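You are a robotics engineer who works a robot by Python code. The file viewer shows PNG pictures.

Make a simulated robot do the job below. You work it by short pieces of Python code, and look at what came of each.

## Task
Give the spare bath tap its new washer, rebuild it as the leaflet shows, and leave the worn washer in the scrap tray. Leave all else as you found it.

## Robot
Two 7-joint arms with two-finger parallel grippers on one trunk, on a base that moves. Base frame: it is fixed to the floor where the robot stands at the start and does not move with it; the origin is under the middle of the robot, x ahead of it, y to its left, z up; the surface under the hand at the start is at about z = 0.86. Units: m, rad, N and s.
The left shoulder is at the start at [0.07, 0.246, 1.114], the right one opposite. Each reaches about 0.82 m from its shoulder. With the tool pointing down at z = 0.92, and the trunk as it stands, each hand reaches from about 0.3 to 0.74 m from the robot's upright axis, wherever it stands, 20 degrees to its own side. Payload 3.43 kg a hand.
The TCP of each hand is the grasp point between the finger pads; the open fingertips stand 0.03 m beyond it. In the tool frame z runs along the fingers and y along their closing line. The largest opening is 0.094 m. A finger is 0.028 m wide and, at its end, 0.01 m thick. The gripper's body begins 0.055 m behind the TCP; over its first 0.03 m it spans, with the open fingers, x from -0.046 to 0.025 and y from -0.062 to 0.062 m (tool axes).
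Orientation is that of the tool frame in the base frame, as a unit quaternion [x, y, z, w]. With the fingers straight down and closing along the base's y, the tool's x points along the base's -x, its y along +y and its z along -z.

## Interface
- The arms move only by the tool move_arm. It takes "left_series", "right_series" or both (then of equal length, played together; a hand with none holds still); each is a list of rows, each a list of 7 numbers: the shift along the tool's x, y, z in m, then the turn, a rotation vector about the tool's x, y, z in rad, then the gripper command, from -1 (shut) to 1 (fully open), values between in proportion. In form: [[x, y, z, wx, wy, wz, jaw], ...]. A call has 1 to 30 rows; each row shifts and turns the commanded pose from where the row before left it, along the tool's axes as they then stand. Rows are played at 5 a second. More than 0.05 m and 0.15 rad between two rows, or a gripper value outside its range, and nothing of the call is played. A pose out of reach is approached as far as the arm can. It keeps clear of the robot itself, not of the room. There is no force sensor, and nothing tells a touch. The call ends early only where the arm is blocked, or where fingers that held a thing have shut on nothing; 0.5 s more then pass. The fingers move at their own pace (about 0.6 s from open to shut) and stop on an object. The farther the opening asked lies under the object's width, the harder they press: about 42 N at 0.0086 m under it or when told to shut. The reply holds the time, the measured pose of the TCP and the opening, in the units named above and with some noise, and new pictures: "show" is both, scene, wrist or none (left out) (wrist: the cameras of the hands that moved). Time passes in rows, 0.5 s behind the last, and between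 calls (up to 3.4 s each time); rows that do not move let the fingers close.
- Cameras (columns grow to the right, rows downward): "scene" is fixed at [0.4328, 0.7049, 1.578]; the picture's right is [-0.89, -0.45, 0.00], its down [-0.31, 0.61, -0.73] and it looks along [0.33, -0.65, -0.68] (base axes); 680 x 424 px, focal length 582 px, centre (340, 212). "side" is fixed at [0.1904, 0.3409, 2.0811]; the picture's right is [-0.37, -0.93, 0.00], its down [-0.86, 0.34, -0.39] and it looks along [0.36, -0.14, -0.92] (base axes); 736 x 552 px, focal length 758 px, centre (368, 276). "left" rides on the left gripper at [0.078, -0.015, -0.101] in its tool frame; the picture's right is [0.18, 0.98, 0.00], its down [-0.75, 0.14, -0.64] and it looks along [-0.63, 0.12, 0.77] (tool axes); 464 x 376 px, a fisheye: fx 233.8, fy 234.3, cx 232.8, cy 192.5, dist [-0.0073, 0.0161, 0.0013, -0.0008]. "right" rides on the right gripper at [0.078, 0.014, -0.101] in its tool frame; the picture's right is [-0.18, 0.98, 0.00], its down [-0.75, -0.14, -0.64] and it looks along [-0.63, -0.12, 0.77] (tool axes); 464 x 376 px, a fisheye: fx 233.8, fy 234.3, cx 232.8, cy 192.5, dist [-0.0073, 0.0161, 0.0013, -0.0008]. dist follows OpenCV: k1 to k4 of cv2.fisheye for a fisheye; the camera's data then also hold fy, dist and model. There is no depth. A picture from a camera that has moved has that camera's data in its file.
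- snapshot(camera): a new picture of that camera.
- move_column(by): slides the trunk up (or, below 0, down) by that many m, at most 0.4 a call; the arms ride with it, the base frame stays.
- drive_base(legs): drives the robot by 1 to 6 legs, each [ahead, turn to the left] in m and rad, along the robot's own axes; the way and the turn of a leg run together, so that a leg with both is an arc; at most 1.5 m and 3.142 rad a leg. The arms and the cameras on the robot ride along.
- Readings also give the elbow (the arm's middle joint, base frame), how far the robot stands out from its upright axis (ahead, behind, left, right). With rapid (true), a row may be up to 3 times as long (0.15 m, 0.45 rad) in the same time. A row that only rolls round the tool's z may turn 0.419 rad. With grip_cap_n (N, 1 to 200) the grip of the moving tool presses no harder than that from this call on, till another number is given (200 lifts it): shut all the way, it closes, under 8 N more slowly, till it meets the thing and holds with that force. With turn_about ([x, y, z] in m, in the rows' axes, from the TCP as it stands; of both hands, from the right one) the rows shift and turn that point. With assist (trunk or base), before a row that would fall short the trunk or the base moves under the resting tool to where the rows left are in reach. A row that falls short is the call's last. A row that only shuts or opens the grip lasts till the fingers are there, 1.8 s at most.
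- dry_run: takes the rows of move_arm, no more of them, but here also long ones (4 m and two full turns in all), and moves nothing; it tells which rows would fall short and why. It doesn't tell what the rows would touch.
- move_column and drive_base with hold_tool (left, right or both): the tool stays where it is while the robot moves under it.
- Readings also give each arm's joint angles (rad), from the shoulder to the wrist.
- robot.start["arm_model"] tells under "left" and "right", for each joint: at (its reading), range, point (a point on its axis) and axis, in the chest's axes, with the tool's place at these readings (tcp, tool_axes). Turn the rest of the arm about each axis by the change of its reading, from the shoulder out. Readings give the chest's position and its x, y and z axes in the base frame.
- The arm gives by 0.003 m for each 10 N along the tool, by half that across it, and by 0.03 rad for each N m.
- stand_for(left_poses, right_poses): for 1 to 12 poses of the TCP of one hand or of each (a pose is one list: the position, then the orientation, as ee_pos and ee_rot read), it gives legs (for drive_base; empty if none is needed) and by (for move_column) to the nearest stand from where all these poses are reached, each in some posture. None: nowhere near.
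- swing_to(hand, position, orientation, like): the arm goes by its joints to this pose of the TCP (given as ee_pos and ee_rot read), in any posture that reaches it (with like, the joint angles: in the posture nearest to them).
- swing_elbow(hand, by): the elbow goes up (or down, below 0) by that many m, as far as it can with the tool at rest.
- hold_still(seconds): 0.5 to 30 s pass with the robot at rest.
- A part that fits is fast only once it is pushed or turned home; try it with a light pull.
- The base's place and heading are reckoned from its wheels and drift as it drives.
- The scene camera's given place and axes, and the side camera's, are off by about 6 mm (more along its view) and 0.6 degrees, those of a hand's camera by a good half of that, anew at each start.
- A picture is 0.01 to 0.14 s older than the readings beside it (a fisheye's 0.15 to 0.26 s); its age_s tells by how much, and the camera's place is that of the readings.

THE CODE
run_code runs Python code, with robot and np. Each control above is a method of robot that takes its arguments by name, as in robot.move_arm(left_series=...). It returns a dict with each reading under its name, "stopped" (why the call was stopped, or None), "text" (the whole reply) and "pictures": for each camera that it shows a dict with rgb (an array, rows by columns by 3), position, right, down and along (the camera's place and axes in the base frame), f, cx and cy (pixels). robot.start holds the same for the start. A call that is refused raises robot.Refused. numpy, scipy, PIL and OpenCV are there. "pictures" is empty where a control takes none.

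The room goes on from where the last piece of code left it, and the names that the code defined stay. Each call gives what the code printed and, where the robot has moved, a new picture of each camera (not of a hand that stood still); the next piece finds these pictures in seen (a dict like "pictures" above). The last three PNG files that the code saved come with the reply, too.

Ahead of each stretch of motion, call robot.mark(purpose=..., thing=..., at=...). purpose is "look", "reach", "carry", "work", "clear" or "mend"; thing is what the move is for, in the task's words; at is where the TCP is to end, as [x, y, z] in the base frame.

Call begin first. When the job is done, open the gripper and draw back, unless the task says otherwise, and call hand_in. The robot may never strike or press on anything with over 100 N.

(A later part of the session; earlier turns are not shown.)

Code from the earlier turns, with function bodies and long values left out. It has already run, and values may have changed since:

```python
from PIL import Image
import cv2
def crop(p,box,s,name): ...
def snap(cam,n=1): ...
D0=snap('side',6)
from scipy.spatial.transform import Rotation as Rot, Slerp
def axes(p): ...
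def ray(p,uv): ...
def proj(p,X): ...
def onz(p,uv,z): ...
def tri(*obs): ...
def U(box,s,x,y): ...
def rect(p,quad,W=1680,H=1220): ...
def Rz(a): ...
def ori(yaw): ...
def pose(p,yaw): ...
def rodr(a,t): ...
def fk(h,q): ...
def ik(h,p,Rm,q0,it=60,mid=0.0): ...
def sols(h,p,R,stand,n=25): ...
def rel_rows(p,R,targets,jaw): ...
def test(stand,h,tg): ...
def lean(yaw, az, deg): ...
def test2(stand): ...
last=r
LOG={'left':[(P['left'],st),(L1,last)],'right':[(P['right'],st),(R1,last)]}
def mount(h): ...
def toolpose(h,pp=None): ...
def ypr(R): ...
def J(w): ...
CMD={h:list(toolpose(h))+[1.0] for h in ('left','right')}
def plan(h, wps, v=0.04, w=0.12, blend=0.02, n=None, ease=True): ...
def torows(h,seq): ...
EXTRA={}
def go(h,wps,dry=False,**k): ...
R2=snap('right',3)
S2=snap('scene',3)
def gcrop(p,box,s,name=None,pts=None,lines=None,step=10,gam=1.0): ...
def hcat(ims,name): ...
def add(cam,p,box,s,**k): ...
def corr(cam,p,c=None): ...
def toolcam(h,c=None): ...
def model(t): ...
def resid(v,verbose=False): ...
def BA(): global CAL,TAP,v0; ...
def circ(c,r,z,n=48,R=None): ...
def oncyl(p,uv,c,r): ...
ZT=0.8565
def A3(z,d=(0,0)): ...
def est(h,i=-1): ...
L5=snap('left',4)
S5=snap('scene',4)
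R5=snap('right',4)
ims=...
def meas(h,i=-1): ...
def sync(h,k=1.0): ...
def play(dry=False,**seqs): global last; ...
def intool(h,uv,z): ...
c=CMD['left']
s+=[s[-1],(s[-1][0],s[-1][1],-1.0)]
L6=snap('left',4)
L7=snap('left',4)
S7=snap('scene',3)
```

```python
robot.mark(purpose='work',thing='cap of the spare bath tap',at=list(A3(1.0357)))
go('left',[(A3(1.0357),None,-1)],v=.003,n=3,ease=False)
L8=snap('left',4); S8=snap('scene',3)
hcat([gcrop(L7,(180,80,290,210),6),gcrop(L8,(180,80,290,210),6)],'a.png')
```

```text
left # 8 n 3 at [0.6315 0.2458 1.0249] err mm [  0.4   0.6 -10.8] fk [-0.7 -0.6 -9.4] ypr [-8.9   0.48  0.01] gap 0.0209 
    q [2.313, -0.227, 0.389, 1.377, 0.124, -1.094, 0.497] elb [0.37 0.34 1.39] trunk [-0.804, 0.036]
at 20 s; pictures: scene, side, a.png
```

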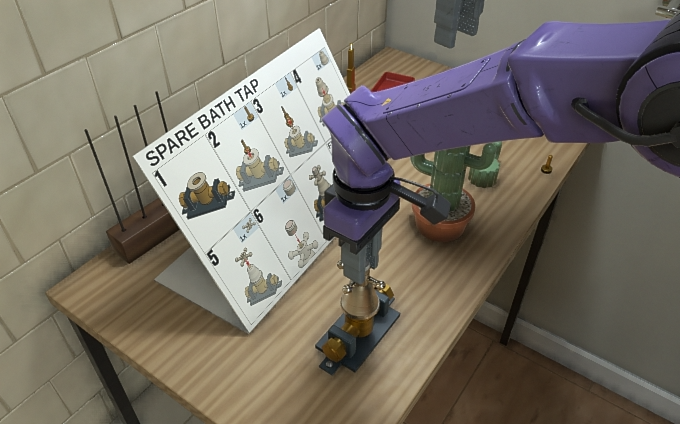

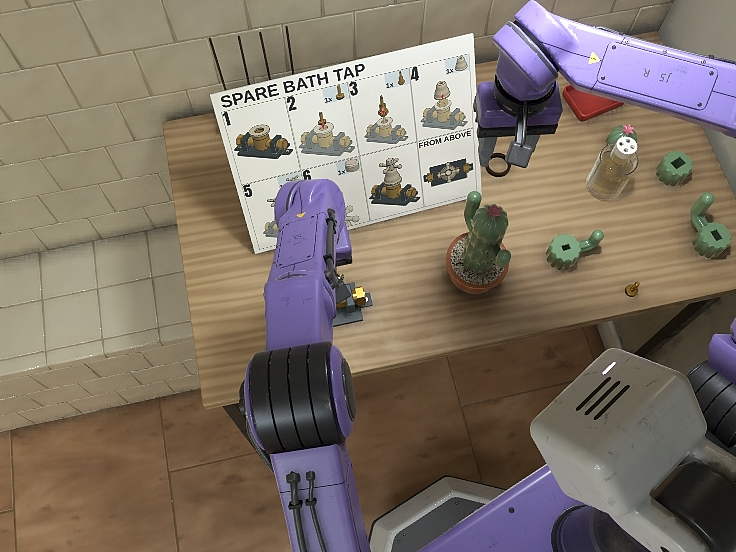

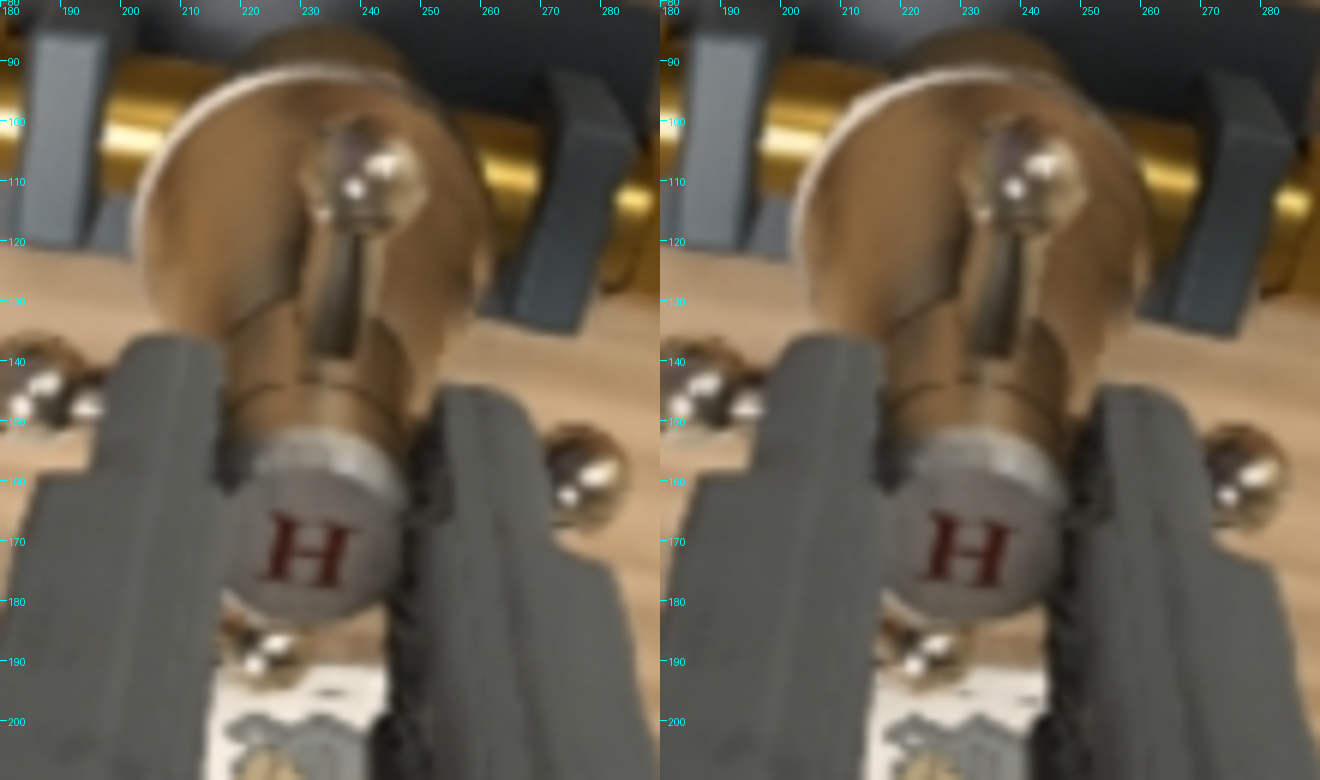

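```python
print(last['text'])
robot.mark(purpose='work',thing='cap of the spare bath tap',at=list(A3(1.028)))
s=[(A3(1.031),ori(-9),-1.),(A3(1.028),ori(-7),-1.)]+[(A3(1.028),ori(y),-1.) for y in (-2,4,10,16,21)]
play(left=s)
L9=snap('left',4); S9=snap('scene',3)
hcat([gcrop(L9,(170,80,300,210),6),gcrop(S9,(325,230,400,320),9)],'a.png')
```

```text
time: 20.2
left_ee_pos: [0.6327, 0.2464, 1.0244]
left_ee_rot: [0.078, 0.997, 0.0, -0.005]
left_finger_gap: 0.0209
left_joint angles: [2.313, -0.227, 0.389, 1.377, 0.124, -1.094, 0.497]
left_elbow: [0.3657, 0.3393, 1.3934]
right_ee_pos: [0.6224, -0.0207, 1.2342]
right_ee_rot: [0.157, 0.988, -0.002, -0.001]
right_finger_gap: 0.0402
right_joint angles: [2.644, 0.675, 0.747, 1.681, 1.742, 1.838, -2.594]
right_elbow: [0.3737, -0.2489, 1.4221]
left joints allow a turn about the tool's z of: [4.538, -0.349]
trunk travel left (down, up): [-0.804, 0.036]
robot x, y, heading: [0.0994, 0.1193, 0.174]
stands out: [0.606, 0.272, 0.311, 0.492]
chest position: [0.1061, 0.1218, 1.2236]
chest axes: [[0.9847, 0.1741, -0.0026], [-0.1741, 0.9847, 0.0], [0.0025, 0.0004, 1.0]]
left # 9 n 7 at [0.6323 0.2462 1.0248] err mm [ 1.1  0.9 -3.2] fk [ 0.9  0.3 -3. ] ypr [20.74  0.25 -0.03] gap 0.0209 
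    q [2.304, -0.218, 0.396, 1.372, 0.105, -1.093, 1.021] elb [0.37 0.34 1.39] trunk [-0.804, 0.036]
at 22 s; pictures: scene, left, side, a.png
```

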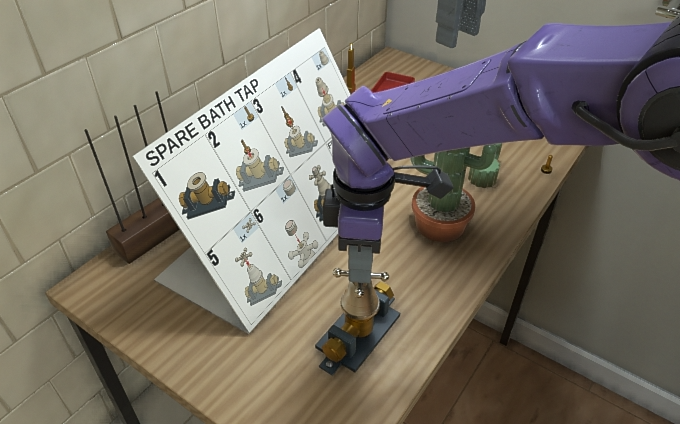

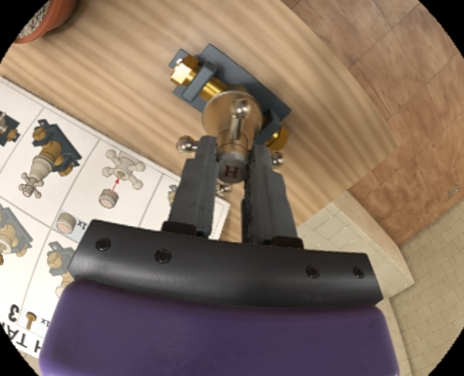

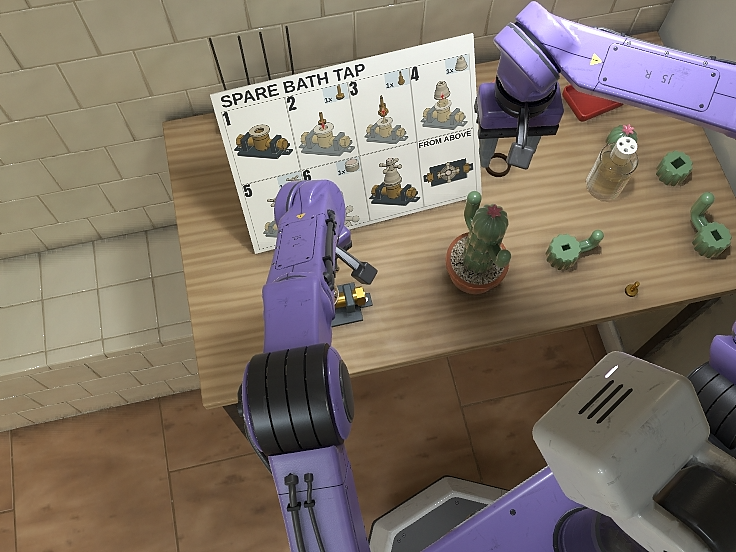

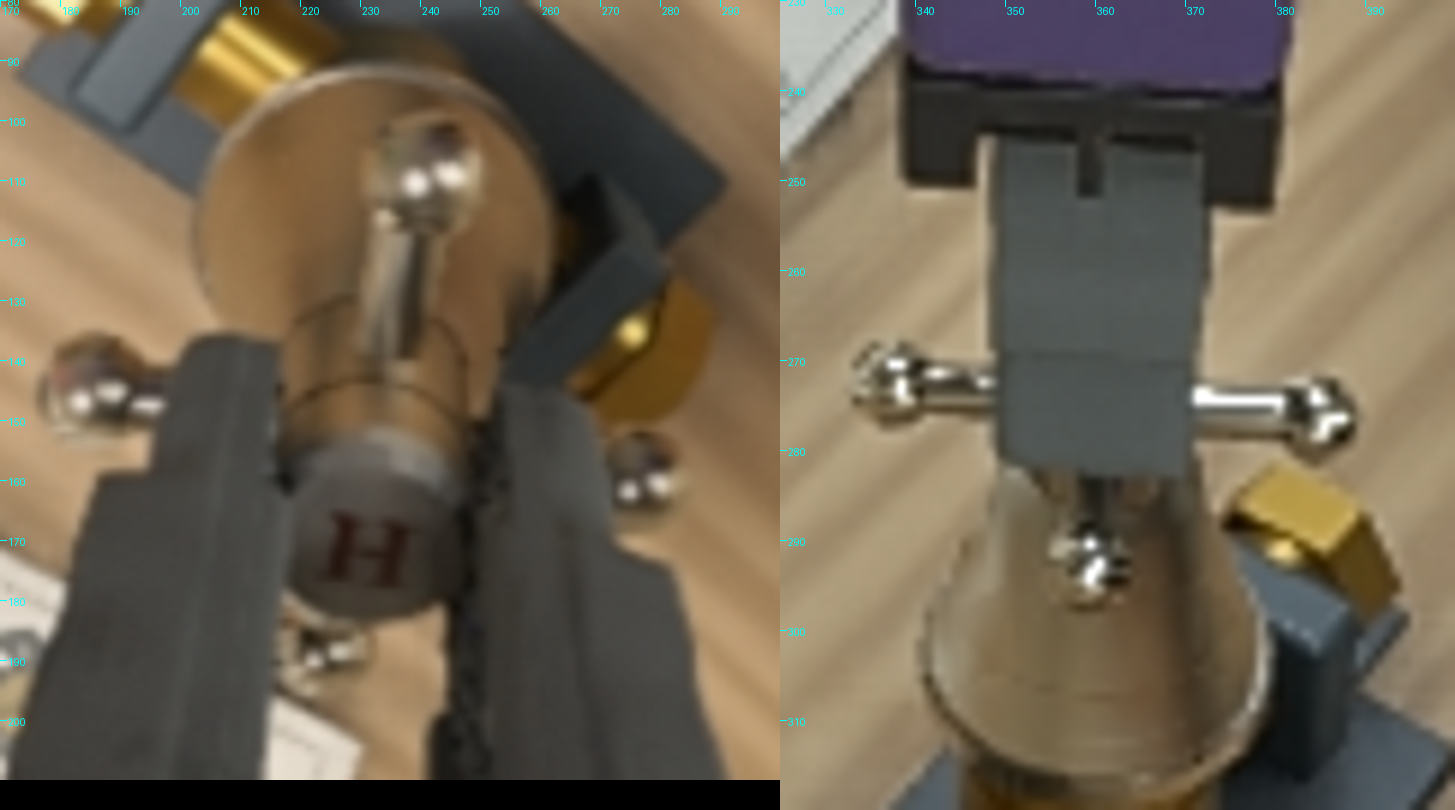

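```python
print(last['text'])
play(dry=True,left=[(A3(1.028),ori(y),-1.) for y in range(30,150,10)])
R9=snap('right',4)
hcat([gcrop(R2,(345,0,420,60),10),gcrop(R9,(345,0,420,60),10)],'b.png')
hcat([gcrop(S7,(330,270,395,345),11),gcrop(S9,(330,270,395,345),11)],'a.png')
```

```text
time: 22.1
left_ee_pos: [0.6326, 0.2467, 1.0245]
left_ee_rot: [-0.18, 0.984, 0.001, -0.003]
left_finger_gap: 0.0209
left_joint angles: [2.304, -0.218, 0.396, 1.372, 0.105, -1.093, 1.021]
left_elbow: [0.3671, 0.3414, 1.3934]
right_ee_pos: [0.6194, -0.0207, 1.2344]
right_ee_rot: [0.157, 0.988, -0.001, 0.0]
right_finger_gap: 0.0402
right_joint angles: [2.642, 0.677, 0.745, 1.682, 1.742, 1.836, -2.592]
right_elbow: [0.3755, -0.2491, 1.4233]
left joints allow a turn about the tool's z of: [4.887, -0.524]
trunk travel left (down, up): [-0.804, 0.036]
robot x, y, heading: [0.0994, 0.1193, 0.174]
stands out: [0.605, 0.272, 0.311, 0.492]
chest position: [0.1019, 0.1211, 1.2238]
chest axes: [[0.9847, 0.1742, -0.0006], [-0.1742, 0.9847, -0.0001], [0.0006, 0.0002, 1.0]]
12 rows: every row is in reach
at 22 s; pictures: scene, side, b.png, a.png
```

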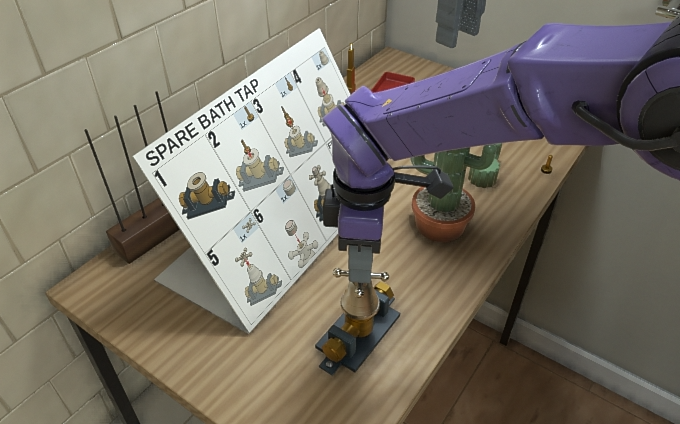

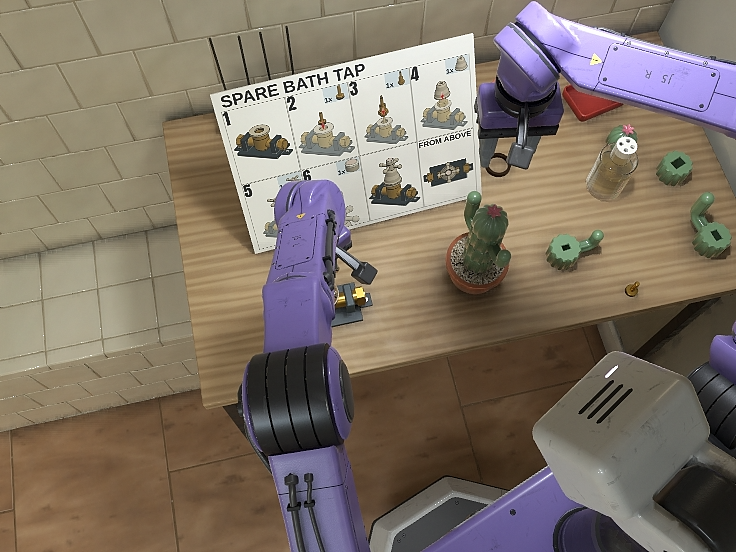

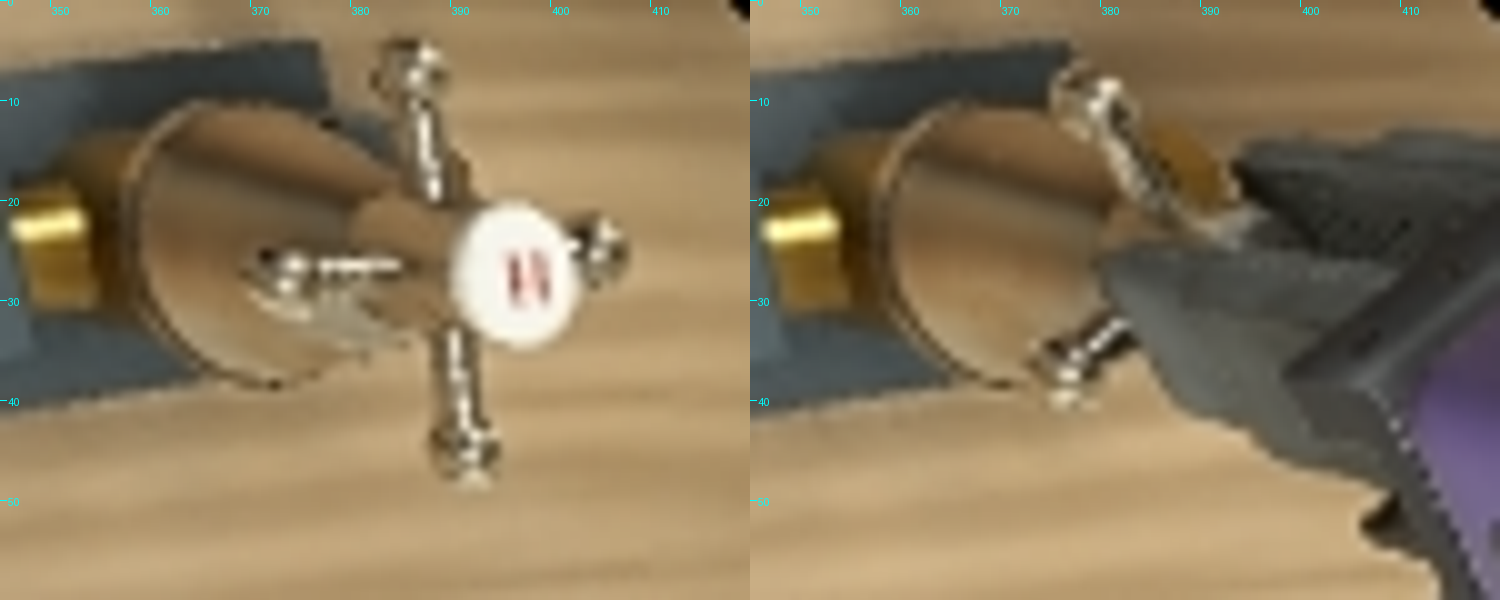

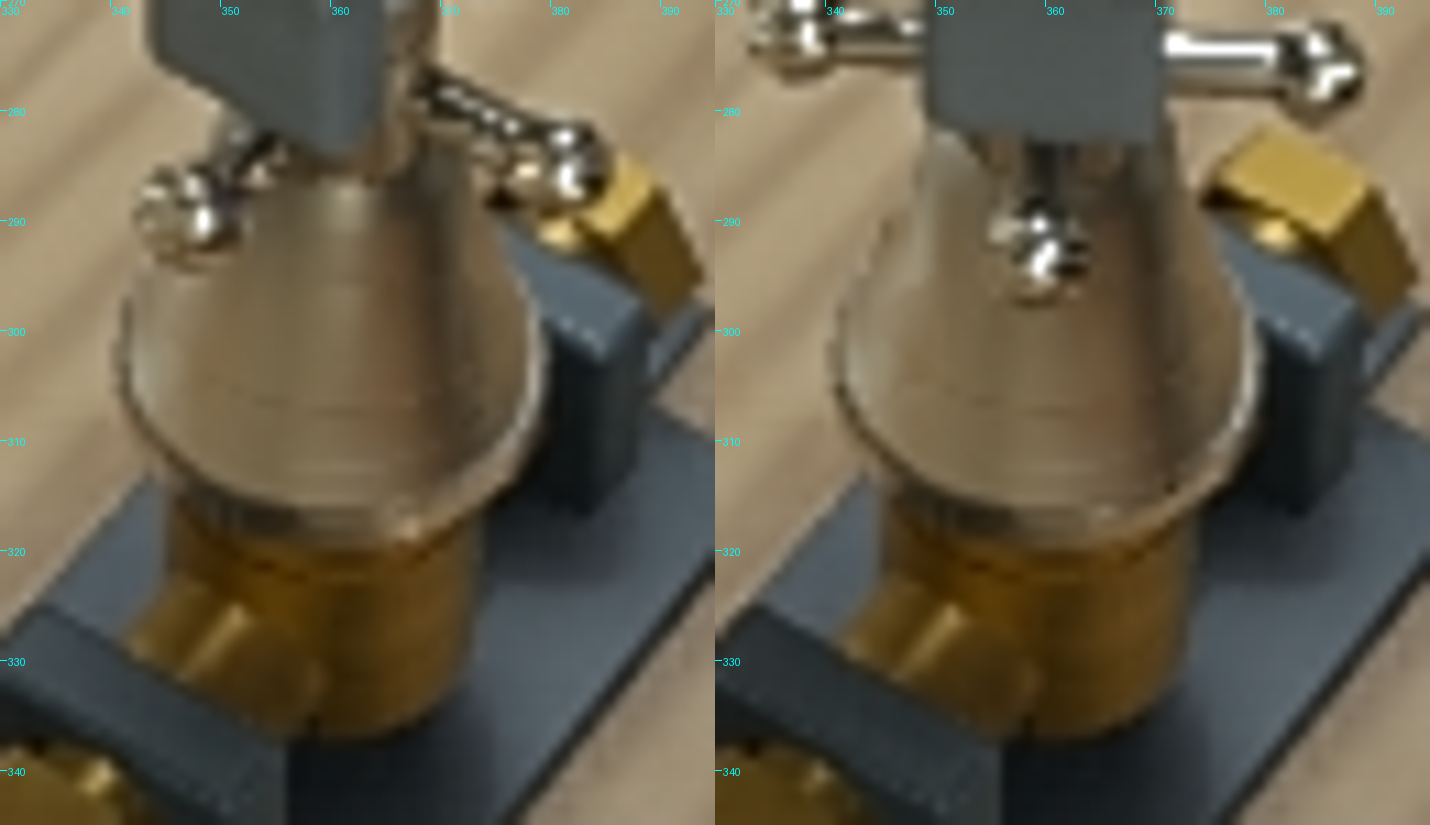

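```python
robot.mark(purpose='work',thing='head of the spare bath tap',at=list(A3(1.028)))
play(left=[(A3(1.028),ori(y),-1.) for y in (26,36,46,56,66,76,81)])
L10=snap('left',4); S10=snap('scene',3)
hcat([gcrop(L10,(170,80,300,210),6),gcrop(S10,(325,250,400,340),9)],'a.png')
```

```text
left # 10 n 7 at [0.6311 0.245  1.0251] err mm [-0.  -0.3 -2.9] fk [ 0.9 -0.1 -2.4] ypr [81.25  0.11 -0.06] gap 0.0209 
    q [2.311, -0.227, 0.387, 1.375, 0.122, -1.087, 2.065] elb [0.36 0.34 1.39] trunk [-0.804, 0.036]
at 24 s; pictures: scene, left, side, a.png
```

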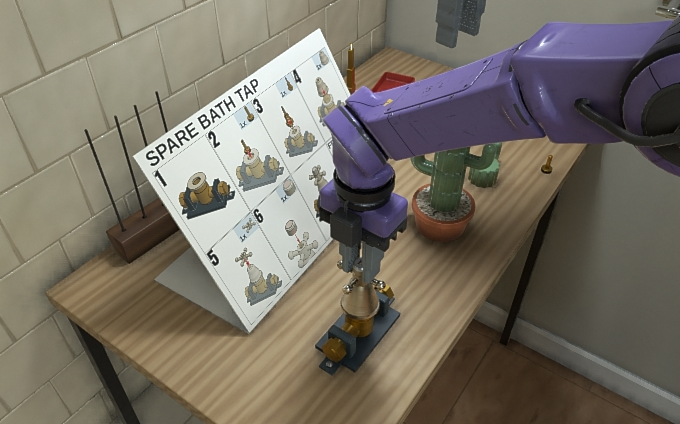

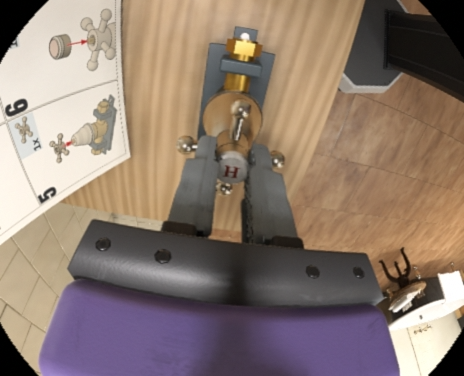

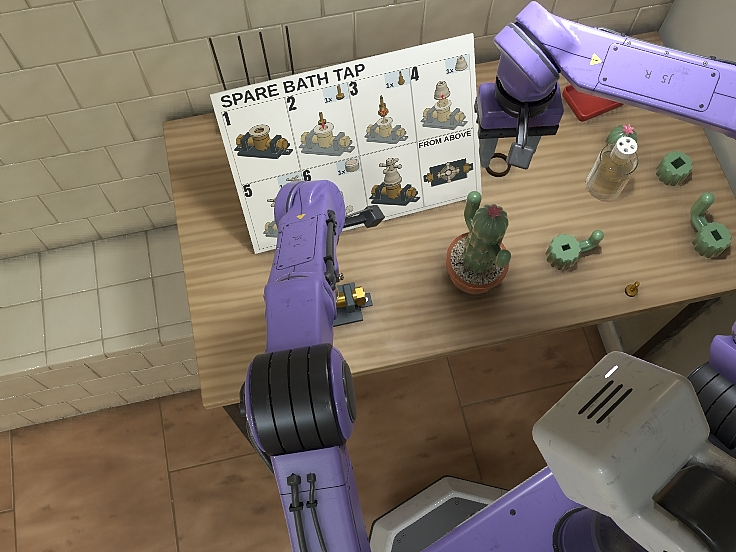

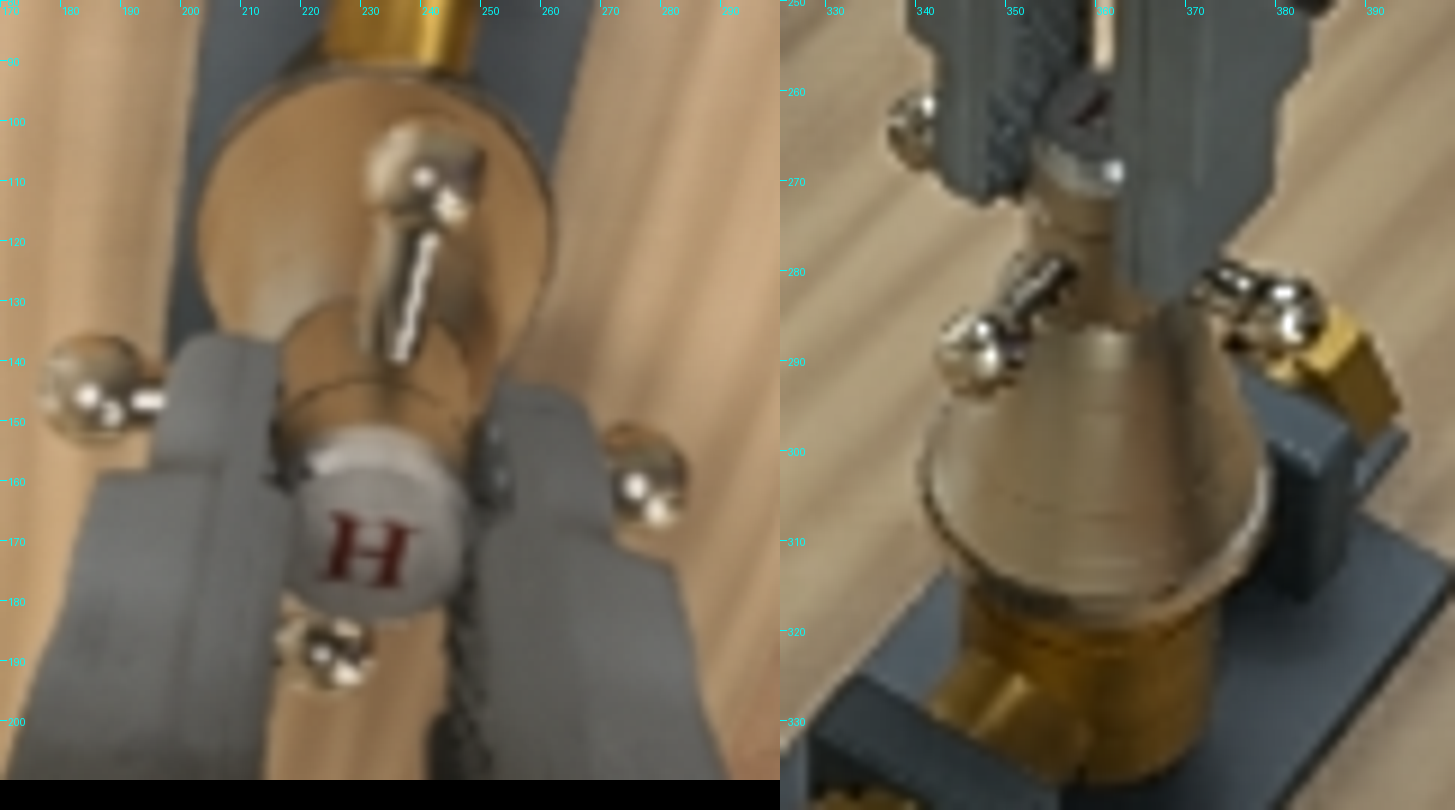

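```python
print(last['text'])
L10=snap('left',10); S10=snap('scene',10); R10=snap('right',10)
gcrop(L10,(0,0,140,190),8,step=1000).rotate(-90,expand=True).save('a.png')
hcat([gcrop(S5,(332,250,392,325),13),gcrop(S10,(332,250,392,325),13)],'b.png')
def shift(a,b,box):
    g=lambda p:cv2.GaussianBlur(cv2.cvtColor(p['rgb'],cv2.COLOR_RGB2GRAY).astype(np.float32),(0,0),.6)
    A=g(a)[box[1]:box[3],box[0]:box[2]]; W=np.float32([[1,0,box[0]],[0,1,box[1]]])
    cc,W=cv2.findTransformECC(A,g(b),W,cv2.MOTION_TRANSLATION,(3,100,1e-6),None,1); return W[:,2]-box[:2],round(cc,3)
for nm,b in dict(ballL=(341,279,357,296),ballN=(376,279,387,292),rimR=(370,292,382,318),rimL=(338,295,352,318),nut=(322,336,348,362)).items():
    print(nm,[shift(a,S10,b) for a in (S2,S5,S7)])
def ortho(p,z,x0=.48,x1=.80,y0=.02,y1=.50,res=.0005):
    X,Y=np.meshgrid(np.arange(x1,x0,-res),np.arange(y1,y0,-res),indexing='ij'); uv=proj(p,np.stack([X,Y,0*X+z],-1)).astype(np.float32)-.5
    return cv2.remap(p['rgb'],uv[...,0],uv[...,1],cv2.INTER_CUBIC)
Image.fromarray(np.vstack([ortho(corr('left',p),ZT) for p in (L6,L10)])).save('c.png')
```

```text
time: 23.9
left_ee_pos: [0.6318, 0.2445, 1.025]
left_ee_rot: [-0.651, 0.759, 0.001, -0.002]
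left_finger_gap: 0.0209
left_joint angles: [2.311, -0.227, 0.387, 1.375, 0.122, -1.087, 2.065]
left_elbow: [0.3617, 0.3395, 1.3895]
right_ee_pos: [0.6194, -0.0207, 1.2344]
right_ee_rot: [0.157, 0.988, -0.001, 0.0]
right_finger_gap: 0.0402
right_joint angles: [2.642, 0.677, 0.745, 1.681, 1.742, 1.836, -2.592]
right_elbow: [0.3755, -0.2491, 1.4233]
left joints allow a turn about the tool's z of: [5.934, -0.349]
trunk travel left (down, up): [-0.804, 0.036]
robot x, y, heading: [0.0994, 0.1193, 0.174]
stands out: [0.605, 0.272, 0.312, 0.492]
chest position: [0.1019, 0.1211, 1.2236]
chest axes: [[0.9847, 0.1742, -0.0006], [-0.1742, 0.9847, -0.0001], [0.0006, 0.0002, 1.0]]
ballL [(array([-0.5667, -0.7244]), 0.789), (array([-0.2109, -0.3875]), 0.94), (array([0.1581, 0.081 ]), 0.936)]
ballN [(array([-0.0247,  0.1122]), 0.889), (array([0.0375, 0.0435]), 0.882), (array([-0.0136,  0.0834]), 0.903)]
rimR [(array([-0.2886,  0.4763]), 0.966), (array([-0.256 ,  0.2967]), 0.981), (array([-0.1713,  0.173 ]), 0.979)]
rimL [(array([ 0.2   , -0.2124]), 0.977), (array([ 0.0943, -0.054 ]), 0.993), (array([0.0819, 0.0291]), 0.995)]
nut [(array([0.5179, 0.7086]), 0.635), (array([0.3083, 0.5262]), 0.781), (array([0.027, 0.196]), 0.952)]
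at 24 s; pictures: a.png, b.png, c.png
```

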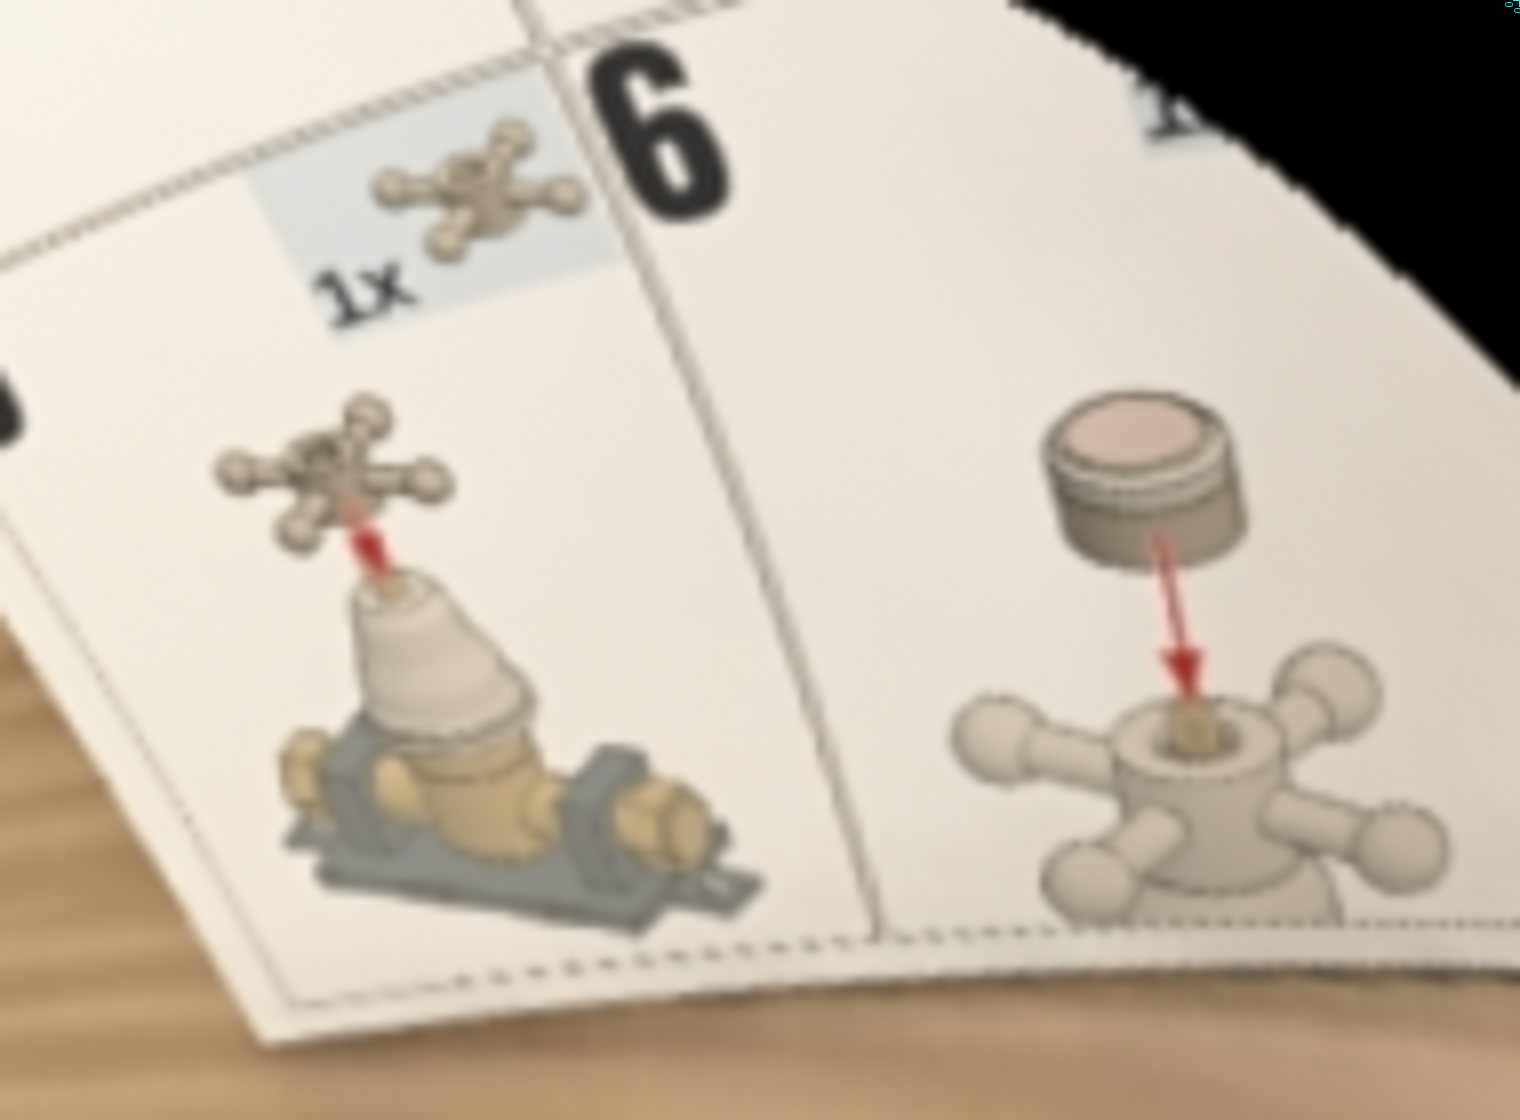

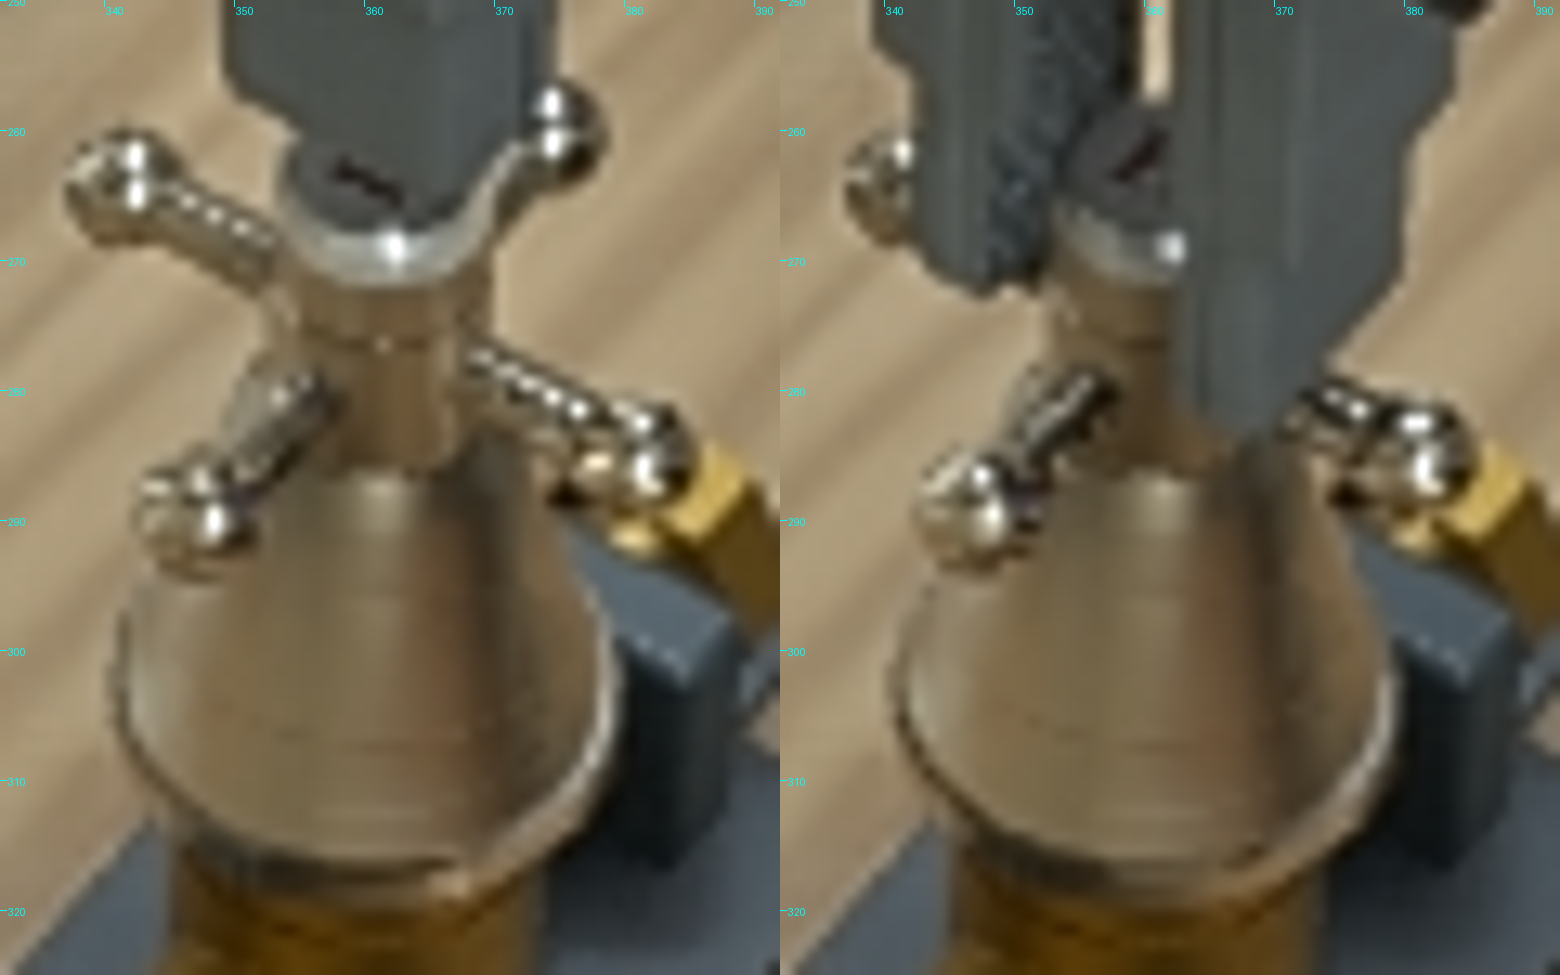

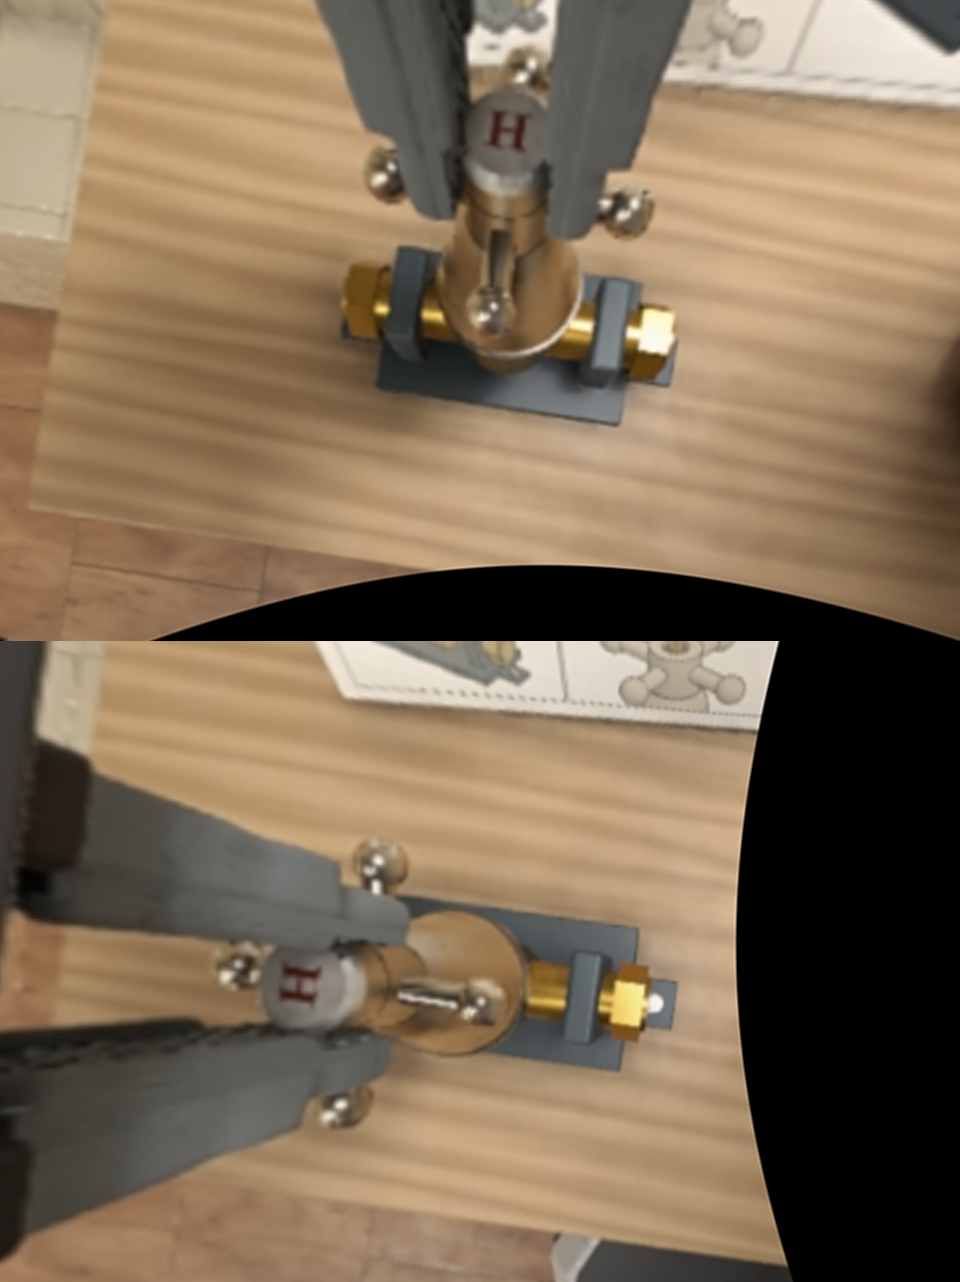

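```python
robot.mark(purpose='work',thing='head of the spare bath tap',at=list(A3(1.028)))
play(left=[(A3(1.028),ori(y),-1.) for y in (87,99,111,123,131)])
L11=snap('left',6); S11=snap('scene',10)
hcat([gcrop(L11,(170,80,300,210),6),gcrop(S11,(332,250,392,325),13)],'a.png')
gcrop(L11,(0,0,232,260),5,step=1000).rotate(-45,expand=True).save('b.png')
print(last['chest axes'])
```

```text
left # 11 n 5 at [0.6306 0.2456 1.0251] err mm [-0.5  0.4 -2.9] fk [ 0.3  1.  -2.6] ypr [130.93   0.04  -0.1 ] gap 0.0209 
    q [2.34, -0.298, 0.309, 1.379, 0.262, -1.077, 2.843] elb [0.36 0.32 1.4 ] trunk [-0.804, 0.036]
[[0.9847, 0.1743, -0.0006], [-0.1743, 0.9847, 0.0001], [0.0006, 0.0, 1.0]]
at 25 s; pictures: scene, left, side, a.png, b.png
```

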